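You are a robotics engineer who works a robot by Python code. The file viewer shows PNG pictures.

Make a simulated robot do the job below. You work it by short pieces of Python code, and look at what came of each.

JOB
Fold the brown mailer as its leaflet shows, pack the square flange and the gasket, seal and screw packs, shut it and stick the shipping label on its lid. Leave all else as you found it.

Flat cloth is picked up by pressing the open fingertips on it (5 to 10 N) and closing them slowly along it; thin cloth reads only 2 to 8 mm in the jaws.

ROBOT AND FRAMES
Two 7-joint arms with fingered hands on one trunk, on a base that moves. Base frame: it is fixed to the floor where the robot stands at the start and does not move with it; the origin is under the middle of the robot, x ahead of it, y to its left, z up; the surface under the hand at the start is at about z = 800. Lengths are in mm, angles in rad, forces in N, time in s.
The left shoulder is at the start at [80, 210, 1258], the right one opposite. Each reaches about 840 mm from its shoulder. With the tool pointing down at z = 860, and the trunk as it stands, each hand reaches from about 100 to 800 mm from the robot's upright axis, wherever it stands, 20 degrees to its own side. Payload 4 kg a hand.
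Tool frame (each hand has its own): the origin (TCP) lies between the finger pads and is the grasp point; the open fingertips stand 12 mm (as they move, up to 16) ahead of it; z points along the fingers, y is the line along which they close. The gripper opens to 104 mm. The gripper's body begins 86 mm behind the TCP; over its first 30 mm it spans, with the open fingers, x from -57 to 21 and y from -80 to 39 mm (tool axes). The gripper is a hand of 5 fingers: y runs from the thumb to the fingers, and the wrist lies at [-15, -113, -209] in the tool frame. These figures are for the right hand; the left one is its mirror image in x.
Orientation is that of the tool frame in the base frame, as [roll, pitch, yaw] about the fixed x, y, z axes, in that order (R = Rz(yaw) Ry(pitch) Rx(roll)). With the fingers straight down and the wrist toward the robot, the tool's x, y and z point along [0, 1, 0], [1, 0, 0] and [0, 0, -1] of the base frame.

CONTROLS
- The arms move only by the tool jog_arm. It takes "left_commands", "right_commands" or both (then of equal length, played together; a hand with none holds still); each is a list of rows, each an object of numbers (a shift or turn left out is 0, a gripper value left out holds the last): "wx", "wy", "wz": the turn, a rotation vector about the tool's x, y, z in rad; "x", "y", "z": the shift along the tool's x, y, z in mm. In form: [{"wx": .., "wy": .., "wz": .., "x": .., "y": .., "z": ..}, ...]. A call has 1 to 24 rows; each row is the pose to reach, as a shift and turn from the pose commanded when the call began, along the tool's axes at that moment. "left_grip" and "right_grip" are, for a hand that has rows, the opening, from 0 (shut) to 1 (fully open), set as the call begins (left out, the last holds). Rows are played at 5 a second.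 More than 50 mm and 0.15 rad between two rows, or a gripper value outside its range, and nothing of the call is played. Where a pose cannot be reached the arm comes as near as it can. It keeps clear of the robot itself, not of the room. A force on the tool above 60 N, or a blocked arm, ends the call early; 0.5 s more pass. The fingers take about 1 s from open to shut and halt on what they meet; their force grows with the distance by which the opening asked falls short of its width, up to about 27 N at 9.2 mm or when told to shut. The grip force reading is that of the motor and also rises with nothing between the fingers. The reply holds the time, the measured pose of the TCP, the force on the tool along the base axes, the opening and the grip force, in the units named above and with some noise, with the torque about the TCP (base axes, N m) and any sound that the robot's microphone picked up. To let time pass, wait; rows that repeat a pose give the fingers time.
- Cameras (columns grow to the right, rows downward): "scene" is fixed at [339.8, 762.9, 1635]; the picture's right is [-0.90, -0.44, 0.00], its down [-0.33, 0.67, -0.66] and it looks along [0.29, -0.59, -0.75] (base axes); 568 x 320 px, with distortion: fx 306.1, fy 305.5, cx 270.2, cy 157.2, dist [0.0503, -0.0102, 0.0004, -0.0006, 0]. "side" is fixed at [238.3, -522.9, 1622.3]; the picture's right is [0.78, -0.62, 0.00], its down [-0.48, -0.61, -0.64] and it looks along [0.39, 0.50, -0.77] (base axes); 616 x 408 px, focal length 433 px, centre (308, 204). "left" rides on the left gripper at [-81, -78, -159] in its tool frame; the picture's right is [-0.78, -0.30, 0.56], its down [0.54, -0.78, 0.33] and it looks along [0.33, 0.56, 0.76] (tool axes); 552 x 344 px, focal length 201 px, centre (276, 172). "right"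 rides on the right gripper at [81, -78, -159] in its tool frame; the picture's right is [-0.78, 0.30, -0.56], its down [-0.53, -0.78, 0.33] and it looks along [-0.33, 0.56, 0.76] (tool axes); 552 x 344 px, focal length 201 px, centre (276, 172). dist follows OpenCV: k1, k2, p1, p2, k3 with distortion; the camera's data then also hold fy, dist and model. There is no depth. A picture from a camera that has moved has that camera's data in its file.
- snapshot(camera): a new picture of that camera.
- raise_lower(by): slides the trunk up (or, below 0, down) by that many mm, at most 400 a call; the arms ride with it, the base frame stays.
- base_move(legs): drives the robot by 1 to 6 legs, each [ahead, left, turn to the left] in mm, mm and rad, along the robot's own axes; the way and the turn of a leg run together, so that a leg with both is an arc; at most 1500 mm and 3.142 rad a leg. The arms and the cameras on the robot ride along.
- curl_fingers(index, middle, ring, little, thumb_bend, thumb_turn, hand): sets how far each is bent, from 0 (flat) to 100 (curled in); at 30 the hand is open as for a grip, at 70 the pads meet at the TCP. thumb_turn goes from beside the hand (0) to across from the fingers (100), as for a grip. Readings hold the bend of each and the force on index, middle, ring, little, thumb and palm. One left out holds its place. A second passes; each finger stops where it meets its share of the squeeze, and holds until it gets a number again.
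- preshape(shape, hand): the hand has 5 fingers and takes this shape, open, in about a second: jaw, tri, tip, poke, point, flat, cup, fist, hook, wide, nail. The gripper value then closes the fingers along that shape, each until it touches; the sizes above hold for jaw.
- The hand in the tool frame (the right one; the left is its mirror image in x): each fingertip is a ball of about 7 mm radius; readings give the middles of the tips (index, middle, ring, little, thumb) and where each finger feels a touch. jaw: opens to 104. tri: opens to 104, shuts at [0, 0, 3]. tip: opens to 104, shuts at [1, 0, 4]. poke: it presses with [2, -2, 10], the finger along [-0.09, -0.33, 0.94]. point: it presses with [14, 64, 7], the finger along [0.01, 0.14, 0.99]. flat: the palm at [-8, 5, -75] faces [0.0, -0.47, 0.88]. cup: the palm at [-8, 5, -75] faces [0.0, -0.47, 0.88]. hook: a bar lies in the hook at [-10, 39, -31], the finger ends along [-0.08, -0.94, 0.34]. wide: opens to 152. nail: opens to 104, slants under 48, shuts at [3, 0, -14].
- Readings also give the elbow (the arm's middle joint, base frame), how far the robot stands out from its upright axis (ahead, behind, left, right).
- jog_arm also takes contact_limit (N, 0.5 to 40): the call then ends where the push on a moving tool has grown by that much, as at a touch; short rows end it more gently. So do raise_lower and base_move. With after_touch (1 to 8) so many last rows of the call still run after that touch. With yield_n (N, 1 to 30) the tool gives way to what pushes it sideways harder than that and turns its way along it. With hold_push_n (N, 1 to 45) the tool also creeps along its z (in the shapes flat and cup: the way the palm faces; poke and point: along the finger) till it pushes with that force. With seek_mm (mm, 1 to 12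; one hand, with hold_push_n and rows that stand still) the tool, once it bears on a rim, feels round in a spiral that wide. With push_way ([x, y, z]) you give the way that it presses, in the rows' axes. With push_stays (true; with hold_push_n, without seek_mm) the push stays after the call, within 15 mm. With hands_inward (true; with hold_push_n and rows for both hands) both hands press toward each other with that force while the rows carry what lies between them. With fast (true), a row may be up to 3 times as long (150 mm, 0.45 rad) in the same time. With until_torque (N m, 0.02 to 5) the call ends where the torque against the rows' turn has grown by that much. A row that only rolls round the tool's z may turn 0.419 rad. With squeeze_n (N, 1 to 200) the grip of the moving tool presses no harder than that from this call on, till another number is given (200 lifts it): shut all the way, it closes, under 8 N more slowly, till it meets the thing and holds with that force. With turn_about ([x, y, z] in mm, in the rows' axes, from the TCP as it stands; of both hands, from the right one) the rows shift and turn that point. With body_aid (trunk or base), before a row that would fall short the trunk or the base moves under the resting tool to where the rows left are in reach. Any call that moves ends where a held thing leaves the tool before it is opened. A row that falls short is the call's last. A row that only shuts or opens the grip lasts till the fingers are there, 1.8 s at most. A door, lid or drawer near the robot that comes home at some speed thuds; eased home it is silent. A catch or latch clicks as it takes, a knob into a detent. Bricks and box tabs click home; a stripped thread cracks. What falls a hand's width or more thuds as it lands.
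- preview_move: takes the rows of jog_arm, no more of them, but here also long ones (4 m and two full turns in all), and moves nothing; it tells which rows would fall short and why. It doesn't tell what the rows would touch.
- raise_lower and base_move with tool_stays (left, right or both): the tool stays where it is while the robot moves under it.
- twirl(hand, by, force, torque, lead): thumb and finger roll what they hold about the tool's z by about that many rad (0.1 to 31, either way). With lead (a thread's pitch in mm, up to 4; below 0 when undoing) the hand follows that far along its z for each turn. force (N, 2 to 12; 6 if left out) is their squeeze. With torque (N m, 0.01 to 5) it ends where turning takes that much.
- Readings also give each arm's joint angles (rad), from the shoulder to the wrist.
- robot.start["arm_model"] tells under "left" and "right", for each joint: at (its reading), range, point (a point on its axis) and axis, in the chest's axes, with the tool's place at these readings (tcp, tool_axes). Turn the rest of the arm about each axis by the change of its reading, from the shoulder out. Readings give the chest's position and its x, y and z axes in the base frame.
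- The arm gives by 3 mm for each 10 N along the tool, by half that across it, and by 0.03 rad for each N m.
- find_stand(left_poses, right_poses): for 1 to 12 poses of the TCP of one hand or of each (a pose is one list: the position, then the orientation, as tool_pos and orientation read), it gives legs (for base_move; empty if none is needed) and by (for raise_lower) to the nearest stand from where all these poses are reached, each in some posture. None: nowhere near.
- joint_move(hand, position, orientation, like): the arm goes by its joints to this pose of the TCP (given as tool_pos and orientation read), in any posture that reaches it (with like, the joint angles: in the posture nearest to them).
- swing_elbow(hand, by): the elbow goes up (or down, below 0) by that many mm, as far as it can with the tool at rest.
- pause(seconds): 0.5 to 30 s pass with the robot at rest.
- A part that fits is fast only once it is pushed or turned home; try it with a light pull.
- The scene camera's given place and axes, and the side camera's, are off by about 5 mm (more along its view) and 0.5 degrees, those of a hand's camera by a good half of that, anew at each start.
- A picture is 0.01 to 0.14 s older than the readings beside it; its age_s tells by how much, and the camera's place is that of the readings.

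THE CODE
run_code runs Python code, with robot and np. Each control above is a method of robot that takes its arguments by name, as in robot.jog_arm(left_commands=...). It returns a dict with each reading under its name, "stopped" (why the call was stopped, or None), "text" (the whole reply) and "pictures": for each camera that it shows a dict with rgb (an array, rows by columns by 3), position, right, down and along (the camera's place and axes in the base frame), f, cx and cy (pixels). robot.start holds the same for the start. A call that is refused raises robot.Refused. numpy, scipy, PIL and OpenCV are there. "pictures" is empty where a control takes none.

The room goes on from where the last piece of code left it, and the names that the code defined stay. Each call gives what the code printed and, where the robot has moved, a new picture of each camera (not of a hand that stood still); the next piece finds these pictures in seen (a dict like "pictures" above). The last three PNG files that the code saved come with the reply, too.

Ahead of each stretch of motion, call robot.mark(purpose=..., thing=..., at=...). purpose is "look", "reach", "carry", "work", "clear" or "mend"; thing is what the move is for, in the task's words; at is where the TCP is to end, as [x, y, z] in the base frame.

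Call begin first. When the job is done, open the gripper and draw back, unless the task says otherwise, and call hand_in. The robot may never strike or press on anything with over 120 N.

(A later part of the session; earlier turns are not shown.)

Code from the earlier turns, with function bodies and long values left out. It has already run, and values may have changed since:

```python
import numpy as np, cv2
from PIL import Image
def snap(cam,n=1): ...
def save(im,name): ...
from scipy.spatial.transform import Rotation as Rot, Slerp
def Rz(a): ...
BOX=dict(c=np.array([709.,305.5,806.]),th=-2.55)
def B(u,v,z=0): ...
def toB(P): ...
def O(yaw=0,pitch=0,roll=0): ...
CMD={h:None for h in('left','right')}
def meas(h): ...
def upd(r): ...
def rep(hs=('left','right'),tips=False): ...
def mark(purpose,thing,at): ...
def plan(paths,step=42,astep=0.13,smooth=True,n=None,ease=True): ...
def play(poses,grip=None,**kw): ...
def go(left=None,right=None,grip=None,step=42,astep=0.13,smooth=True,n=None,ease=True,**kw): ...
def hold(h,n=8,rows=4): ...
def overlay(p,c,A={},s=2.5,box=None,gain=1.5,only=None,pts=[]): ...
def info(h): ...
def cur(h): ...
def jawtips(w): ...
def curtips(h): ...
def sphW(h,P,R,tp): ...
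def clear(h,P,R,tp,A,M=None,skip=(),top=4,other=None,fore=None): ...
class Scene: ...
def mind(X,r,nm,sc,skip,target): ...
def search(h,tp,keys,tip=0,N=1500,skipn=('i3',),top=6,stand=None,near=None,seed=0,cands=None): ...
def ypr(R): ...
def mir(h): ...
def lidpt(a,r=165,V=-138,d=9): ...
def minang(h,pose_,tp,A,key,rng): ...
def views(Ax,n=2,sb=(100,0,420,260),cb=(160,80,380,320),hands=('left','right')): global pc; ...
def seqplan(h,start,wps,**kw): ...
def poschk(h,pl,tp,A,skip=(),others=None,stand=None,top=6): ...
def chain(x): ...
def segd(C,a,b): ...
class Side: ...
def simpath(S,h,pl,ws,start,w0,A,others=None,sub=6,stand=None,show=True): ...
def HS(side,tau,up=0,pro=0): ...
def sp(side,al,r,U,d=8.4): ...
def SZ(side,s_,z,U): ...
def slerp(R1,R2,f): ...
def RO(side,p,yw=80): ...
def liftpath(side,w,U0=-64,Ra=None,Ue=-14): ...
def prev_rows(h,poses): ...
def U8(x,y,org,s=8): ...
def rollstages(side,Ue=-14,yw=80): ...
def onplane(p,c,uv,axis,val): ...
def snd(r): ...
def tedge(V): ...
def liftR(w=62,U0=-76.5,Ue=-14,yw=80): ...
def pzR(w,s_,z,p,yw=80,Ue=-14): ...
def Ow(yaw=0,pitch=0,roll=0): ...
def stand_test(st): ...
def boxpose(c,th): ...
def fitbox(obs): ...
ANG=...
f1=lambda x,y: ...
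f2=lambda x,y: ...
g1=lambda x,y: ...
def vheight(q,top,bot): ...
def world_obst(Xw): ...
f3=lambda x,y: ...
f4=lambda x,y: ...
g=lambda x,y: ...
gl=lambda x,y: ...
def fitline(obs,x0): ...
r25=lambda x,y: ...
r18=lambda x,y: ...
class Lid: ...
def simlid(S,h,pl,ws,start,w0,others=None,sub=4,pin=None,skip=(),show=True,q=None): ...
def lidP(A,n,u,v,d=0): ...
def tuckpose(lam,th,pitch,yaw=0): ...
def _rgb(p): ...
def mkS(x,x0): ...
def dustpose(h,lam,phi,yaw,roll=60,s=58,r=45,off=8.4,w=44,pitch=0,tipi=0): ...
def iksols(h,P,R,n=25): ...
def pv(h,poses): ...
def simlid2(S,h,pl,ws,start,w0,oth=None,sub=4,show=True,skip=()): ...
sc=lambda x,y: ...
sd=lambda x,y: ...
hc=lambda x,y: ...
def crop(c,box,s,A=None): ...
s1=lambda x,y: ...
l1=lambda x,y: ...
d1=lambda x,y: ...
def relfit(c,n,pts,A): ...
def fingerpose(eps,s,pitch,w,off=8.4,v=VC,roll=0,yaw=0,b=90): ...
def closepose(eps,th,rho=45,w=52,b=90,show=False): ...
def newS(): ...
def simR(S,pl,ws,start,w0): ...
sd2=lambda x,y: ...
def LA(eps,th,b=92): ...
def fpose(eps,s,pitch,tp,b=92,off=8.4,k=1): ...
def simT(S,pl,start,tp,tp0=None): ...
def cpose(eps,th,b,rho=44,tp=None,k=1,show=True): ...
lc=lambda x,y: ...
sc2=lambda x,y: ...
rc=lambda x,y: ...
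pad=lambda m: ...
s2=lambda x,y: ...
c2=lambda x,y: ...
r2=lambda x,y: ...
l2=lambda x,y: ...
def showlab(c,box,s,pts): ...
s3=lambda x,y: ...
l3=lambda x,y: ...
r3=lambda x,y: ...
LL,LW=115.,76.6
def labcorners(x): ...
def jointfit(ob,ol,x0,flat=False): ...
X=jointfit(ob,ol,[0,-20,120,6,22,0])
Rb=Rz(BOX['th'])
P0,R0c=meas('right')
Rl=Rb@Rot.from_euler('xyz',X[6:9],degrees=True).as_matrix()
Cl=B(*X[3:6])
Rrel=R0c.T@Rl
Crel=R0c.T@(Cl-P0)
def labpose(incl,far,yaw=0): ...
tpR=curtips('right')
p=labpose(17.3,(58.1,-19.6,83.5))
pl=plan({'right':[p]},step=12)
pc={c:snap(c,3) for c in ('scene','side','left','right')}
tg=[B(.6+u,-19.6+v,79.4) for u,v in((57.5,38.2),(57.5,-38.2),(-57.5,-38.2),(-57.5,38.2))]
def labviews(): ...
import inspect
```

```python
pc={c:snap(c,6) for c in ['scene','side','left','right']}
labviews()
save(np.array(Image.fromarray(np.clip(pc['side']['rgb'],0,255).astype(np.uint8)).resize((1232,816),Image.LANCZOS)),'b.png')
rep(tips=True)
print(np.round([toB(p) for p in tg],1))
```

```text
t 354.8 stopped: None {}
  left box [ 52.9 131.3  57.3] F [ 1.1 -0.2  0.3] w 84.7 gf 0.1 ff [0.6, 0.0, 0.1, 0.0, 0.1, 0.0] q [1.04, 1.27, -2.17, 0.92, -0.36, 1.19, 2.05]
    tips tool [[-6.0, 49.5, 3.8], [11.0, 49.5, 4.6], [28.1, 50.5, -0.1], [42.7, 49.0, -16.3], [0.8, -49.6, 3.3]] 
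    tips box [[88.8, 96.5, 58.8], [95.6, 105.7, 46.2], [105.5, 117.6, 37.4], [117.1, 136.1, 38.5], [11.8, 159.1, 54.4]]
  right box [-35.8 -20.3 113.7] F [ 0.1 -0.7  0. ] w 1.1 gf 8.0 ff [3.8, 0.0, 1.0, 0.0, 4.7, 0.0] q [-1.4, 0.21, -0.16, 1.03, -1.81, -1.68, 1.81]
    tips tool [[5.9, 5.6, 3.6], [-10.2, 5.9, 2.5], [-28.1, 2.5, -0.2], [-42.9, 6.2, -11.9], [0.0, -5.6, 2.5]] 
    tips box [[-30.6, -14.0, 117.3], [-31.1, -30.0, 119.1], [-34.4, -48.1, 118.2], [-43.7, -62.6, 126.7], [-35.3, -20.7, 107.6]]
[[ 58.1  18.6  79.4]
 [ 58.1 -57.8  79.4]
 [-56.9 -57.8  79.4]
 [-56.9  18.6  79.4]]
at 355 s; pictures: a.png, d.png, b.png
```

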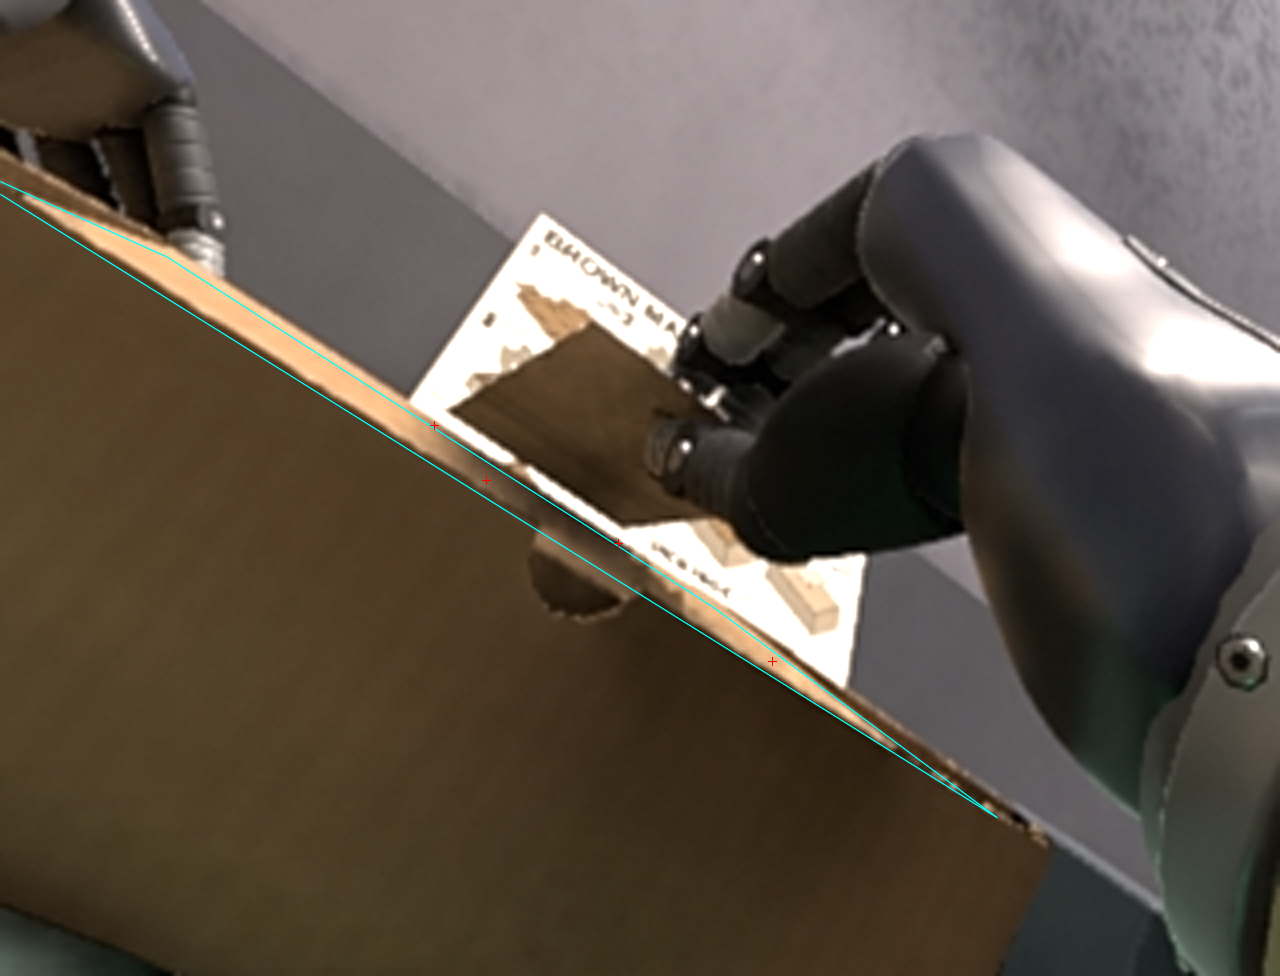

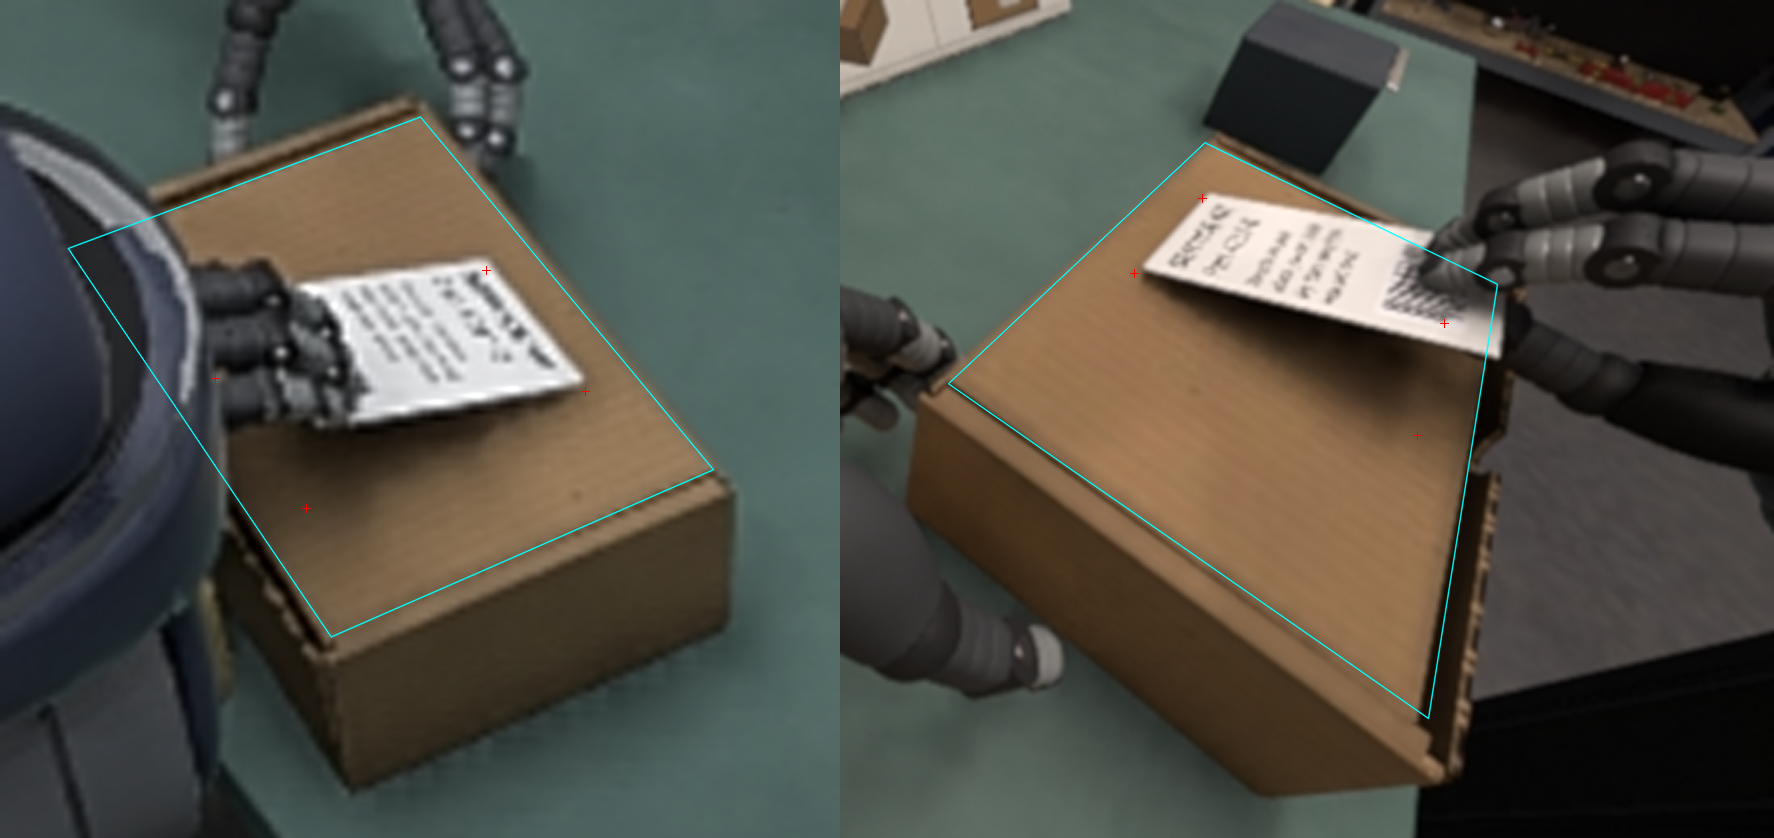

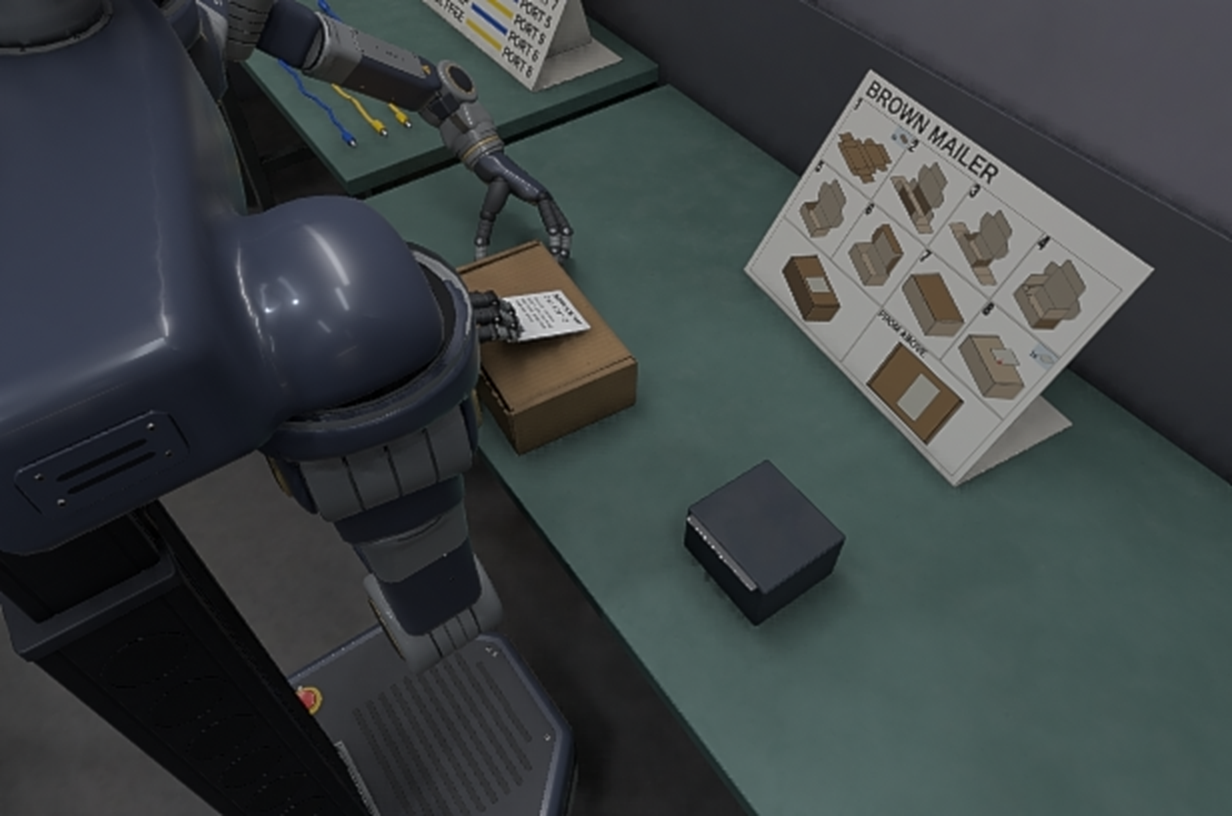

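```python
tpL=jawtips(30)*np.array([-1,1,1]) if jawtips(30)[0][0]>0 else jawtips(30)
print(tpL)
P0,R0_=meas('left')
for yaw in(-90,-82,-70):
    Rp=O(yaw,0,0)
    mid=(tpL[0]+tpL[4])/2
    Pp=B(47,-19.6,79.5+3.4+7+9)-Rp@mid
    print(yaw,toB(Pp),np.round([toB(Pp+Rp@t) for t in tpL],1).tolist())
    wps=[(B(62,134,80),O(-38,0,-40)),(B(60,110,125),O(-52,0,-25)),(B(50,20,122),O(yaw+6,0,-5)),(Pp,Rp)]
    ps=plan({'left':wps})['left']
    print(len(ps),pv('left',ps))
```

```text
[[ -5.9  21.8   4. ]
 [ 10.9  22.    4. ]
 [ 27.3  22.6  -0. ]
 [ 42.1  23.5 -14. ]
 [ -0.1 -22.8   2.7]]
-90 [ 50.  -20.1 102.2] [[44.1, -41.9, 98.3], [60.9, -42.1, 98.2], [77.3, -42.7, 102.3], [92.1, -43.6, 116.2], [49.9, 2.7, 99.5]]
11 every row is in reach
-82 [ 50.  -19.7 102.2] [[47.2, -42.1, 98.3], [63.9, -39.9, 98.2], [80.2, -38.3, 102.3], [95.0, -37.1, 116.2], [46.8, 2.9, 99.5]]
10 every row is in reach
-70 [ 50.  -19.  102.2] [[51.9, -41.5, 98.3], [67.8, -36.0, 98.2], [83.4, -30.9, 102.3], [97.6, -26.7, 116.2], [42.1, 2.3, 99.5]]
9 every row is in reach
at 355 s; pictures: scene, side
```

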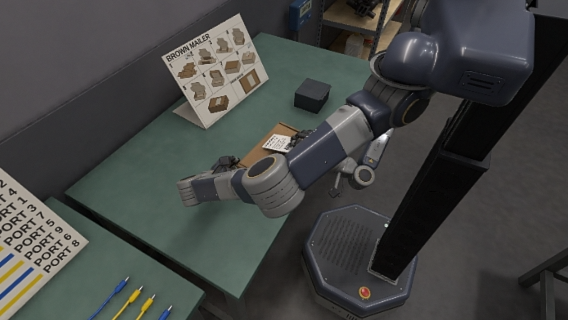

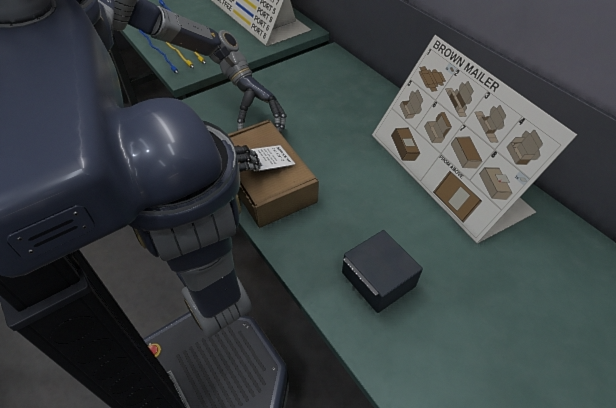

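```python
Rp=O(-82,0,0); mid=(tpL[0]+tpL[4])/2
Pp=B(47,-19.6,79.5+3.8+7+8)-Rp@mid
CMD['left']=None
print(toB(cur('left')[0]),toB(meas('left')[0]))
CMD['left']=meas('left')
w1=[(B(61,136,72),O(-36,0,-43)),(B(62,132,108),O(-42,0,-35))]
pL1=plan({'left':w1},n=3,ease=False)['left']
w2=[(B(58,80,126),O(-58,0,-18)),(B(50,5,120),O(-78,0,-3)),(Pp,Rp)]
pL2=seqplan('left',pL1[-1],w2)
PRl,RRl=labpose(19,(58.1,-19.6,80))
print('R',toB(PRl),toB(cur('right')[0]))
oth=sphW('right',PRl,RRl,curtips('right'))
tl=curtips('left')
for P,R in pL1: print(np.round(toB(P)),clear('left',P,R,tl,ANG,top=3,other=oth))
for i,(P,R) in enumerate(pL2): 
    f=min(1,(i+1)/3); print(np.round(toB(P)),clear('left',P,R,tl*(1-f)+tpL*f,ANG,top=3,other=oth))
print(clear('right',PRl,RRl,curtips('right'),ANG),clear('right',PRl,RRl,jawtips(8),ANG))
print(pv('left',pL1+pL2))
```

```text
[ 52.9 131.3  57.3] [ 52.9 131.3  57.3]
R [-33.5 -20.3 113. ] [-35.8 -20.3 113.7]
[ 61. 136.  77.] [(9, 'b', 'i3'), (9, 'lid', 'i3'), (15, 'dL', 'i3')]
[ 61. 135.  94.] [(15, 'b', 'i3'), (15, 'lid', 'i3'), (19, 'dL', 'm3')]
[ 62. 132. 108.] [(23, 'b', 'm3'), (23, 'lid', 'm3'), (26, 'dL', 'm3')]
[ 62. 125. 112.] [(23, 'b', 'm3'), (23, 'lid', 'm3'), (28, 'dL', 'm3')]
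[ 61. 111. 119.] [(29, 'b', 'i3'), (29, 'lid', 'i3'), (30, 'pL', 't3')]
[ 59.  95. 124.] [(32, 'lid', 'i3'), (33, 'b', 'i3'), (34, 'dL', 't3')]
[ 58.  78. 126.] [(34, 'lid', 'i3'), (35, 'b', 'i3'), (39, 'dL', 't3')]
[ 56.  60. 126.] [(34, 'lid', 'i3'), (35, 'b', 'i3'), (47, 'dL', 't3')]
[ 53.  40. 124.] [(33, 'lid', 'i3'), (35, 'b', 'i3'), (49, 'other', 'l3')]
[ 51.  18. 122.] [(31, 'lid', 'i3'), (35, 'b', 'i3'), (37, 'other', 'l3')]
[ 50. -10. 111.] [(20, 'lid', 'i3'), (26, 'b', 'i3'), (29, 'other', 'l3')]
[ 50. -20. 102.] [(11, 'lid', 'm3'), (20, 'b', 'i3'), (29, 'other', 'l3')]
[(11, 'lid', 't2'), (15, 'f', 't1'), (15, 'tuck', 't2'), (62, 'dR', 'l3')] [(6, 'lid', 't2'), (10, 'tuck', 't2'), (12, 'f', 't1'), (68, 'dR', 'l3')]
every row is in reach
at 355 s; pictures: scene, side
```

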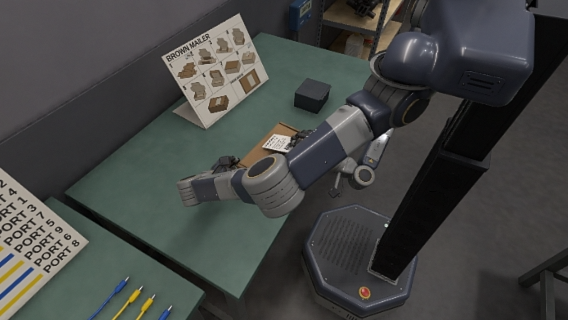

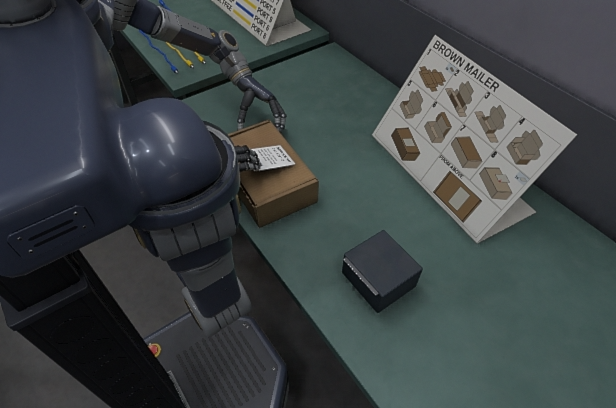

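```python
print(clear('left',*pL2[-1],jawtips(30),ANG,top=4,other=oth))
mark('reach','shipping label',Pp)
r=play({'left':pL1})
if not r.get('stopped'):
    CMD['left']=pL1[-1]
    pl=plan({'left':w2,'right':[(PRl,RRl)]})
    CMD['left']=None
    r=play(pl,grip={'left':0.29})
rep(tips=True)
pc={c:snap(c,6) for c in ['scene','side','left','right']}
labviews()
```

```text
[(11, 'lid', 'm3'), (15, 'b', 'r3'), (61, 'other', 't2'), (64, 'dR', 'm2')]
t 359.0 stopped: None {}
  left box [ 51.4 -20.  102.2] F [ 0.2 -0.2  0.8] w 28.0 gf 0.1 ff [0.0, 0.0, 0.0, 0.0, 0.1, 0.0] q [0.78, 1.62, -2.18, 1.66, -0.8, 0.56, 1.91]
    tips tool [[-6.0, 22.0, 4.1], [10.8, 21.8, 3.4], [28.5, 22.3, -0.6], [43.0, 24.3, -12.1], [0.1, -23.0, 2.7]] 
    tips box [[48.6, -42.6, 98.1], [65.2, -40.0, 98.8], [82.8, -37.9, 102.7], [97.5, -37.8, 114.1], [48.1, 2.8, 99.5]]
  right box [-33.7 -21.6 112.7] F [-0.6  1.1 -0.7] w 0.4 gf 8.0 ff [3.6, 0.2, 0.8, 0.1, 4.7, 0.0] q [-1.4, 0.19, -0.16, 1.07, -1.8, -1.66, 1.8]
    tips tool [[5.9, 5.6, 3.6], [-10.9, 5.2, 2.9], [-28.1, 2.5, -0.2], [-41.5, 5.2, -12.0], [0.0, -5.6, 2.5]] 
    tips box [[-28.5, -15.2, 116.2], [-28.6, -32.0, 117.2], [-31.8, -49.4, 117.1], [-41.2, -62.7, 124.8], [-33.4, -22.0, 106.6]]
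at 359 s; pictures: scene, left, side, a.png, d.png
```

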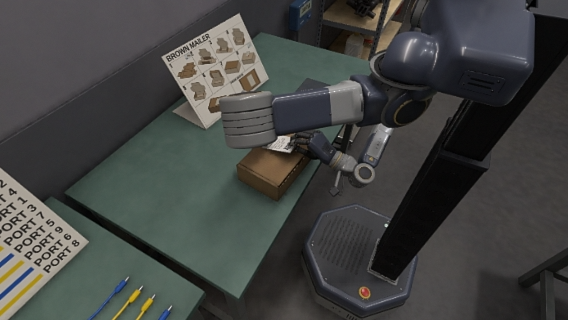

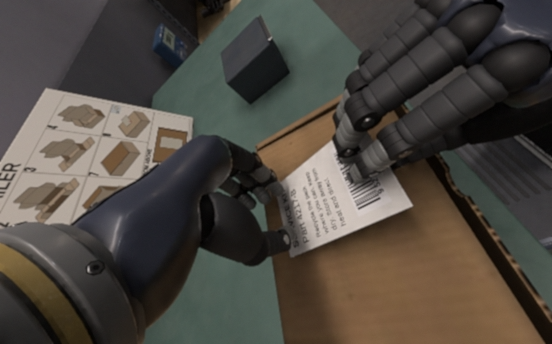

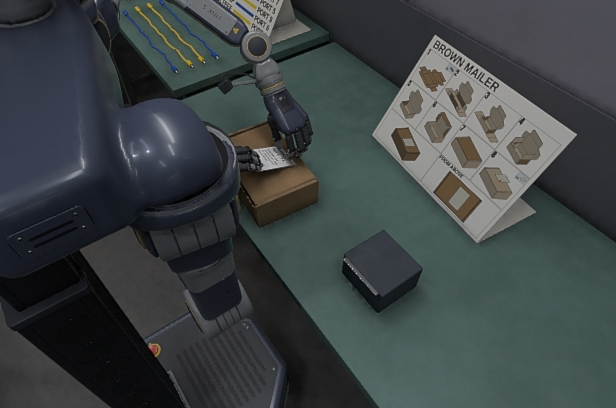

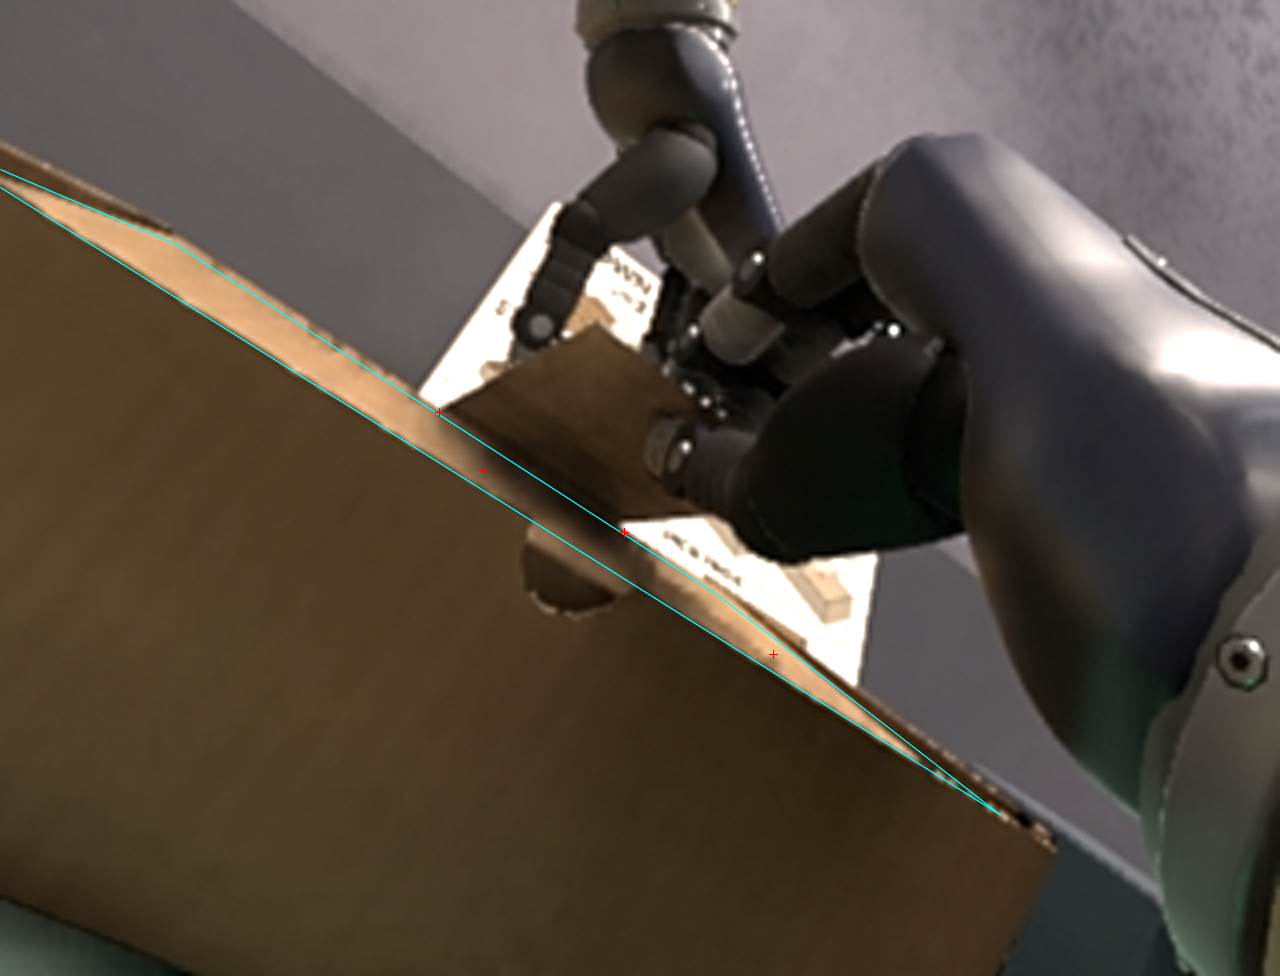

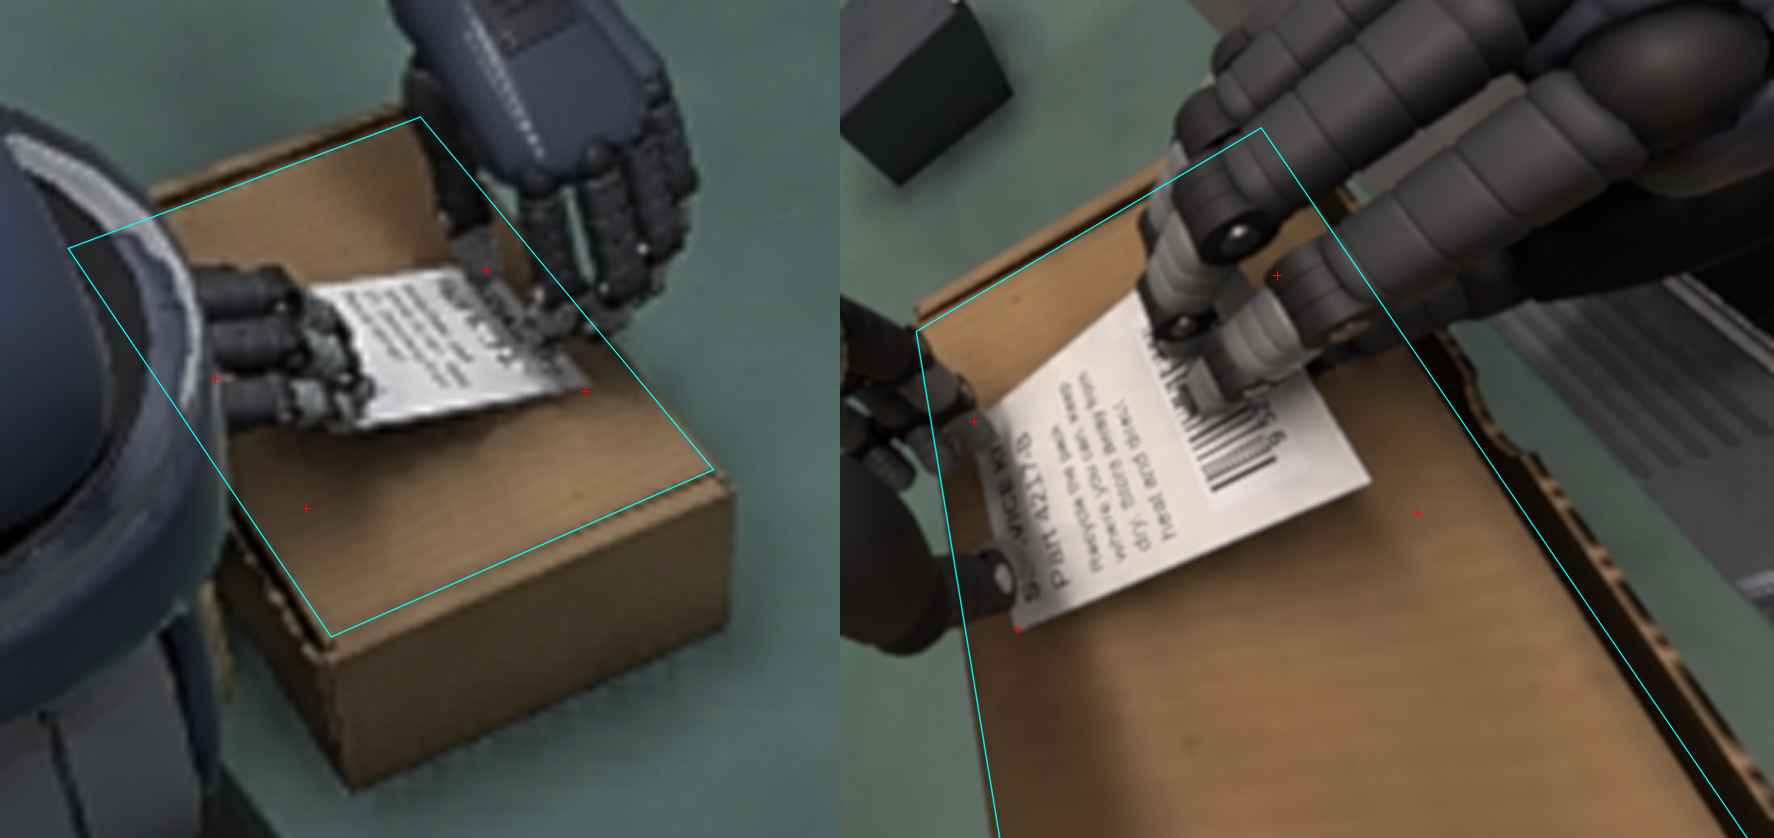

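```python
mark('work','shipping label',Pp-np.array([0,0,8.5]))
r=hold('left',2.5,rows=6)
print(r['text'][:400])
rep(tips=True); info('left')
pc={c:snap(c,6) for c in ['side','left','right']}
labviews()
```

```text
time_s: 360.9
left_tool_pos: [673.8, 101.6, 896.7]
left_orientation: [3.141, -0.002, 0.011]
left_force: [-0.1, 0.7, 2.1]
left_mean force: [0.1, 0.18, 0.89]
left_still pressing with: 2.5
left_torque: [-0.04, 0.03, 0.03]
left_grip_width: 29.0
left_grip_force: 0.1
left_shape: jaw
left_bend: [59.0, 59.0, 58.0, 58.0, 59.0, 100.0]
left_finger forces: [1.4, 0.0, 0.1, 0.0, 0.1, 0.0]
left_fingertips: [[-6.
t 360.9 stopped: None {}
  left box [ 52.3 -20.   96.7] F [-0.2  0.7  2.1] w 29.0 gf 0.1 ff [1.4, 0.0, 0.1, 0.0, 0.1, 0.0] q [0.78, 1.61, -2.19, 1.65, -0.81, 0.55, 1.91]
    tips tool [[-6.2, 21.1, 3.8], [10.8, 21.8, 3.4], [28.5, 22.3, -0.6], [43.0, 24.3, -12.1], [0.1, -23.0, 2.7]] 
    tips box [[49.2, -41.7, 92.9], [66.1, -40.0, 93.3], [83.7, -37.9, 97.4], [98.3, -37.8, 108.9], [49.1, 2.8, 94.0]]
  right box [-33.5 -21.4 112.9] F [-0.1 -0.1 -0.3] w 0.0 gf 8.5 ff [4.2, 0.0, 1.0, 0.0, 5.6, 0.1] q [-1.4, 0.19, -0.16, 1.07, -1.8, -1.66, 1.8]
    tips tool [[6.5, 4.3, 3.7], [-10.9, 5.2, 2.9], [-27.0, 2.7, 0.6], [-41.5, 5.2, -12.0], [-0.1, -7.6, 3.4]] 
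    tips box [[-28.8, -14.5, 115.1], [-28.5, -31.8, 117.4], [-30.9, -48.1, 117.1], [-41.1, -62.5, 125.0], [-33.1, -22.1, 104.6]]
  left thumb/index [49.1  2.8 94. ] [ 49.2 -41.7  92.9] F [0.1 0.2 0.9] ff [1.4, 0.0, 0.1, 0.0, 0.1, 0.0] touch [[-10.6, 22.6, 12.0], None, None, None, None]
at 361 s; pictures: scene, left, side, a.png, d.png
```

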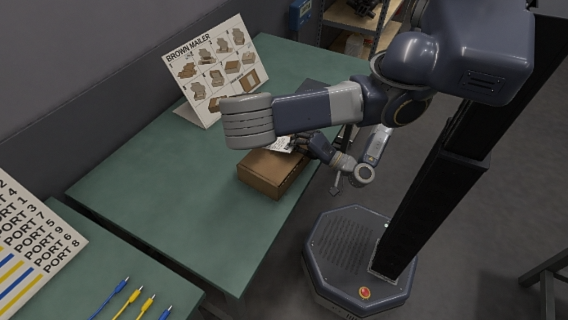

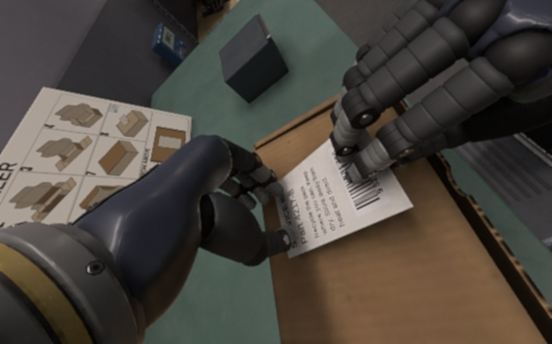

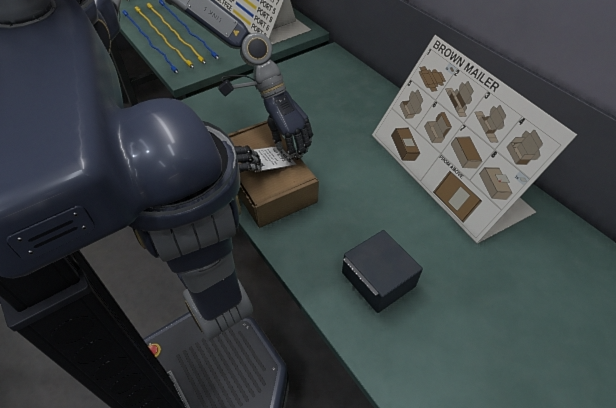

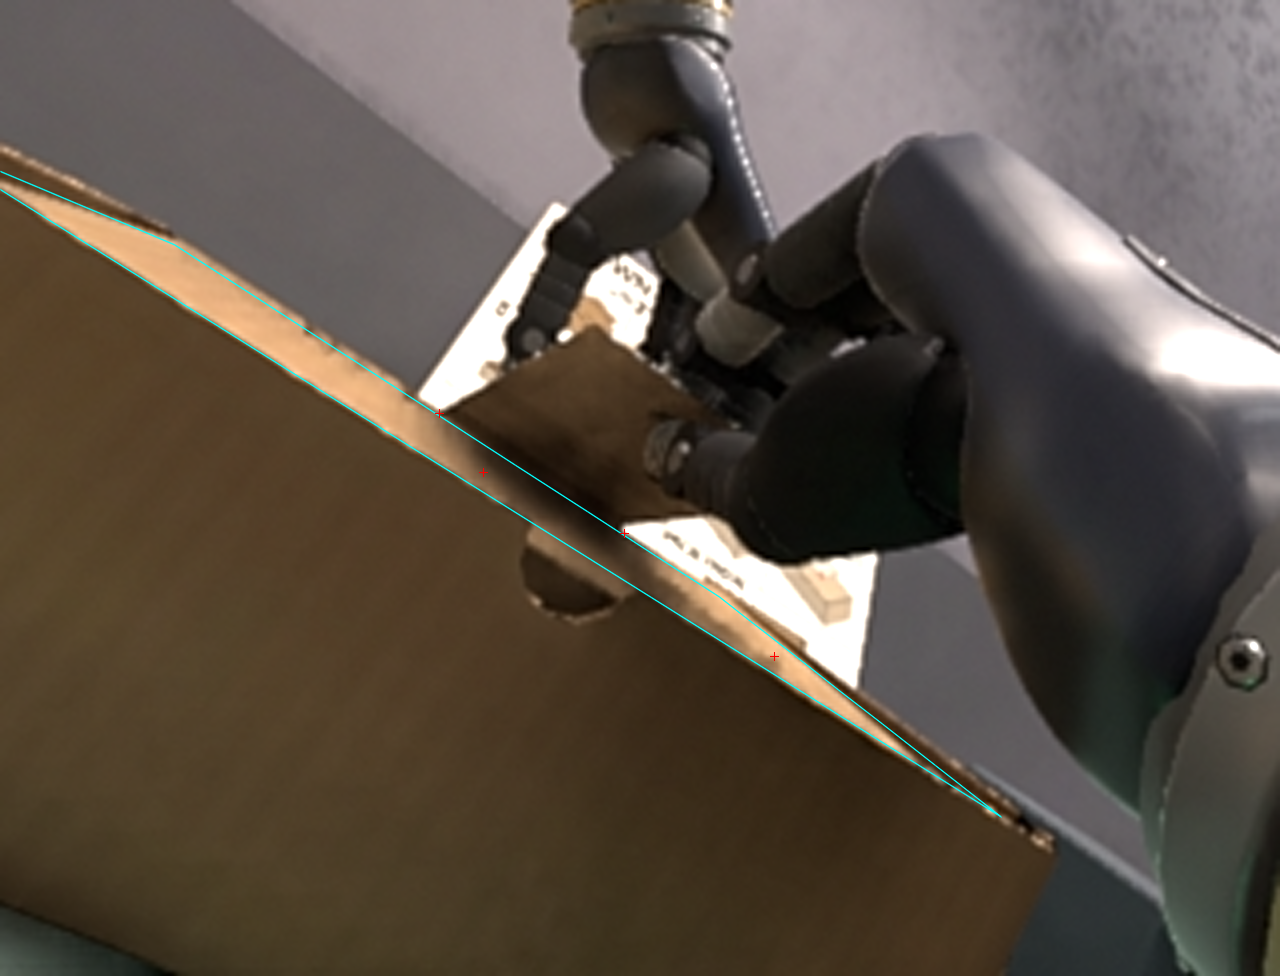

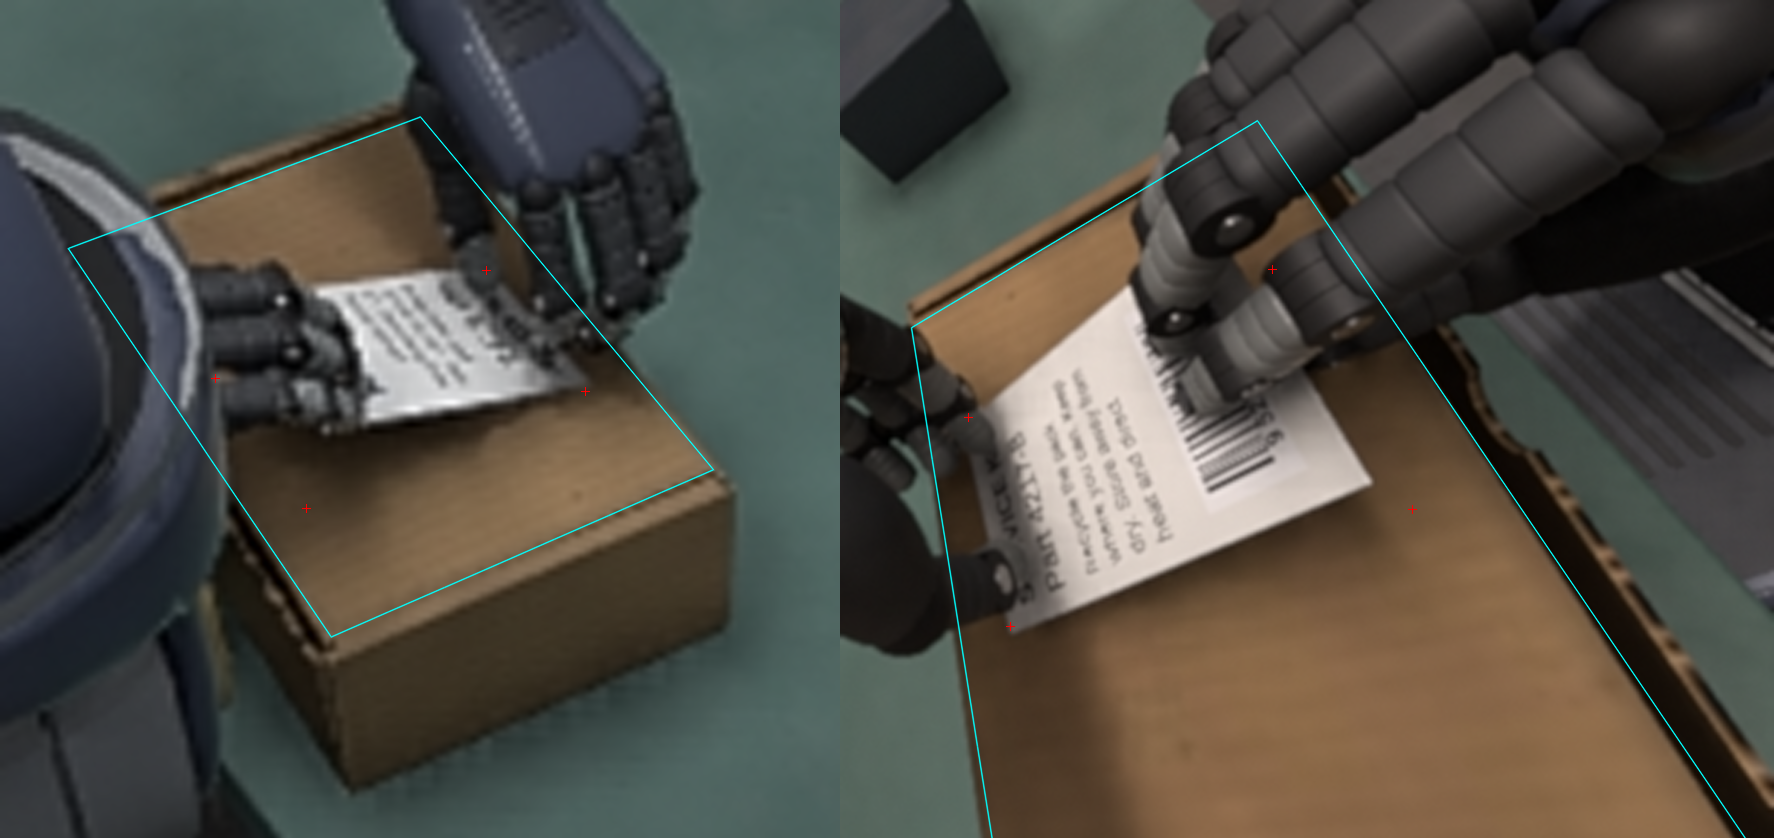

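```python
CMD['right']=None
Pn,Rn=meas('right')
for pit in(50,60):
    Rs_=O(0,pit,0)
    tp=jawtips(12)
    Ps=B(-95,-15,56)-Rs_@tp[0]
    print(pit,toB(Ps),np.round([toB(Ps+Rs_@t) for t in tp],1).tolist())
    wR=[(Pn+B(-22,0,1)-B(0,0,0),Rn),(Pn+B(-55,0,0)-B(0,0,0),Rn),(B(-116,-21,88),O(0,(68+pit)/2,-2)),(Ps+B(-8,0,8)-B(0,0,0),Rs_),(Ps,Rs_)]
    ps=plan({'right':wR},step=25)['right']
    for P,R in ps: print('  ',np.round(toB(P)),clear('right',P,R,tp,ANG,top=3))
    print(len(ps),pv('right',ps))
```

```text
50 [-106.4  -21.    48.7] [[-95.0, -15.0, 56.0], [-94.9, -31.9, 56.1], [-97.5, -48.1, 59.3], [-106.3, -63.0, 68.7], [-113.1, -20.9, 36.2]]
   [-45. -21. 114.] [(5, 'lid', 't2'), (5, 'tuck', 't2'), (9, 'f', 't2')]
   [-69. -21. 114.] [(8, 'f', 't2'), (11, 'lid', 't3'), (11, 'tuck', 't3')]
   [-93. -21. 112.] [(13, 'f', 't3'), (19, 'lid', 't3'), (19, 'tuck', 't3')]
   [-111.  -21.   98.] [(22, 'f', 't3'), (31, 'lid', 't3'), (31, 'tuck', 't3')]
   [-116.  -21.   77.] [(13, 'f', 'i3'), (22, 'lid', 'i3'), (22, 'tuck', 'i3')]
   [-113.  -21.   54.] [(9, 'f', 'm3'), (17, 'tuck', 'm3'), (22, 'lid', 'm3')]
   [-106.  -21.   49.] [(3, 'f', 'm3'), (11, 'tuck', 'm3'), (18, 'lid', 'm2')]
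7 every row is in reach
60 [-104.9  -21.    46.8] [[-95.0, -15.0, 56.0], [-94.9, -31.9, 56.1], [-98.0, -48.1, 58.8], [-108.3, -63.0, 66.5], [-109.4, -20.9, 33.3]]
   [-45. -21. 114.] [(5, 'lid', 't2'), (5, 'tuck', 't2'), (9, 'f', 't2')]
   [-69. -21. 114.] [(8, 'f', 't2'), (11, 'lid', 't3'), (11, 'tuck', 't3')]
   [-93. -21. 112.] [(13, 'f', 't3'), (19, 'lid', 't3'), (19, 'tuck', 't3')]
   [-112.  -21.   98.] [(21, 'f', 't3'), (31, 'lid', 't3'), (31, 'tuck', 't3')]
   [-116.  -21.   75.] [(14, 'f', 'i3'), (23, 'lid', 'i3'), (23, 'tuck', 'i3')]
   [-111.  -21.   52.] [(9, 'f', 'm3'), (17, 'tuck', 'm3'), (22, 'lid', 'm3')]
   [-105.  -21.   47.] [(3, 'f', 'm3'), (11, 'tuck', 'm3'), (20, 'lid', 'm3')]
7 every row is in reach
at 361 s; pictures: scene, side
```

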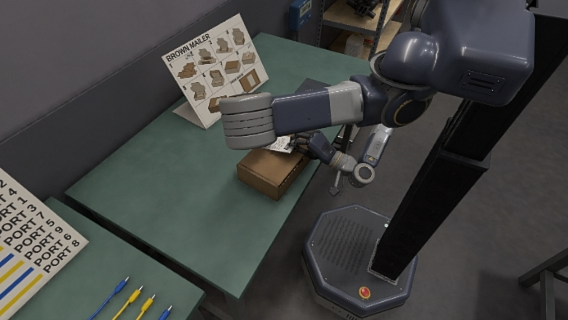

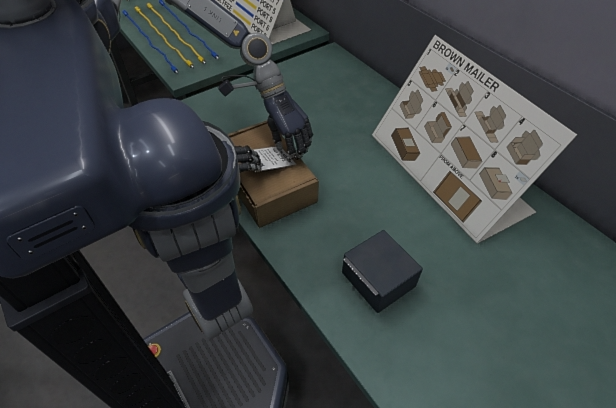

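```python
d=lambda u,v,z: B(u,v,z)-B(0,0,0)
Pc_,Rc_=cur('right')
ps=[(Pc_+d(-2,0,1),Rc_),(Pc_+d(-9,0,1.5),Rc_),(Pc_+d(-19,0,1),Rc_),(Pc_+d(-30,0,0),Rc_),(Pc_+d(-43,0,-0.5),Rc_),(Pc_+d(-56,0,-1),Rc_),(Pc_+d(-62,0,-2),Rc_)]
mark('clear','shipping label',ps[-1][0])
r=play({'right':ps},grip={'right':0.09})
print([l for l in r['text'].split('\n') if 'press' in l or 'sound' in l or 'heard' in l or 'stopped' in l])
rep(tips=True); info('left')
pc={c:snap(c,6) for c in ['side','left','right']}
labviews()
```

```text
['left_still pressing with: 2.5']
t 362.9 stopped: None {}
  left box [ 49.8 -18.8  94.4] F [-0.3 -0.  -0.4] w 29.9 gf 0.1 ff [0.0, 0.0, 0.1, 0.0, 0.0, 0.0] q [0.78, 1.6, -2.2, 1.65, -0.82, 0.53, 1.9]
    tips tool [[-5.9, 22.6, 3.6], [10.8, 21.8, 3.4], [28.5, 22.3, -0.6], [43.0, 24.3, -12.1], [0.1, -23.0, 2.7]] 
    tips box [[47.2, -42.0, 90.7], [63.6, -38.8, 91.0], [81.2, -36.7, 95.1], [95.8, -36.7, 106.6], [46.6, 4.0, 91.7]]
  right box [-95.  -19.8 111.6] F [-0.7  0.1  0.7] w 10.8 gf 0.1 ff [0.0, 0.0, 0.1, 0.0, 0.1, 0.0] q [-1.59, 0.22, -0.16, 1.02, -1.74, -1.83, 1.78]
    tips tool [[5.6, 11.0, 4.0], [-11.3, 11.1, 4.0], [-27.0, 12.1, 0.5], [-41.5, 14.7, -11.8], [0.5, -12.6, 3.4]] 
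    tips box [[-87.5, -13.2, 120.0], [-86.8, -30.1, 121.2], [-89.0, -45.7, 124.5], [-98.9, -60.1, 132.5], [-96.4, -20.2, 98.6]]
  left thumb/index [46.6  4.  91.7] [ 47.2 -42.   90.7] F [-0.3 -0.  -0.4] ff [0.0, 0.0, 0.1, 0.0, 0.0, 0.0] touch None
at 363 s; pictures: scene, right, left, side, a.png, d.png
```

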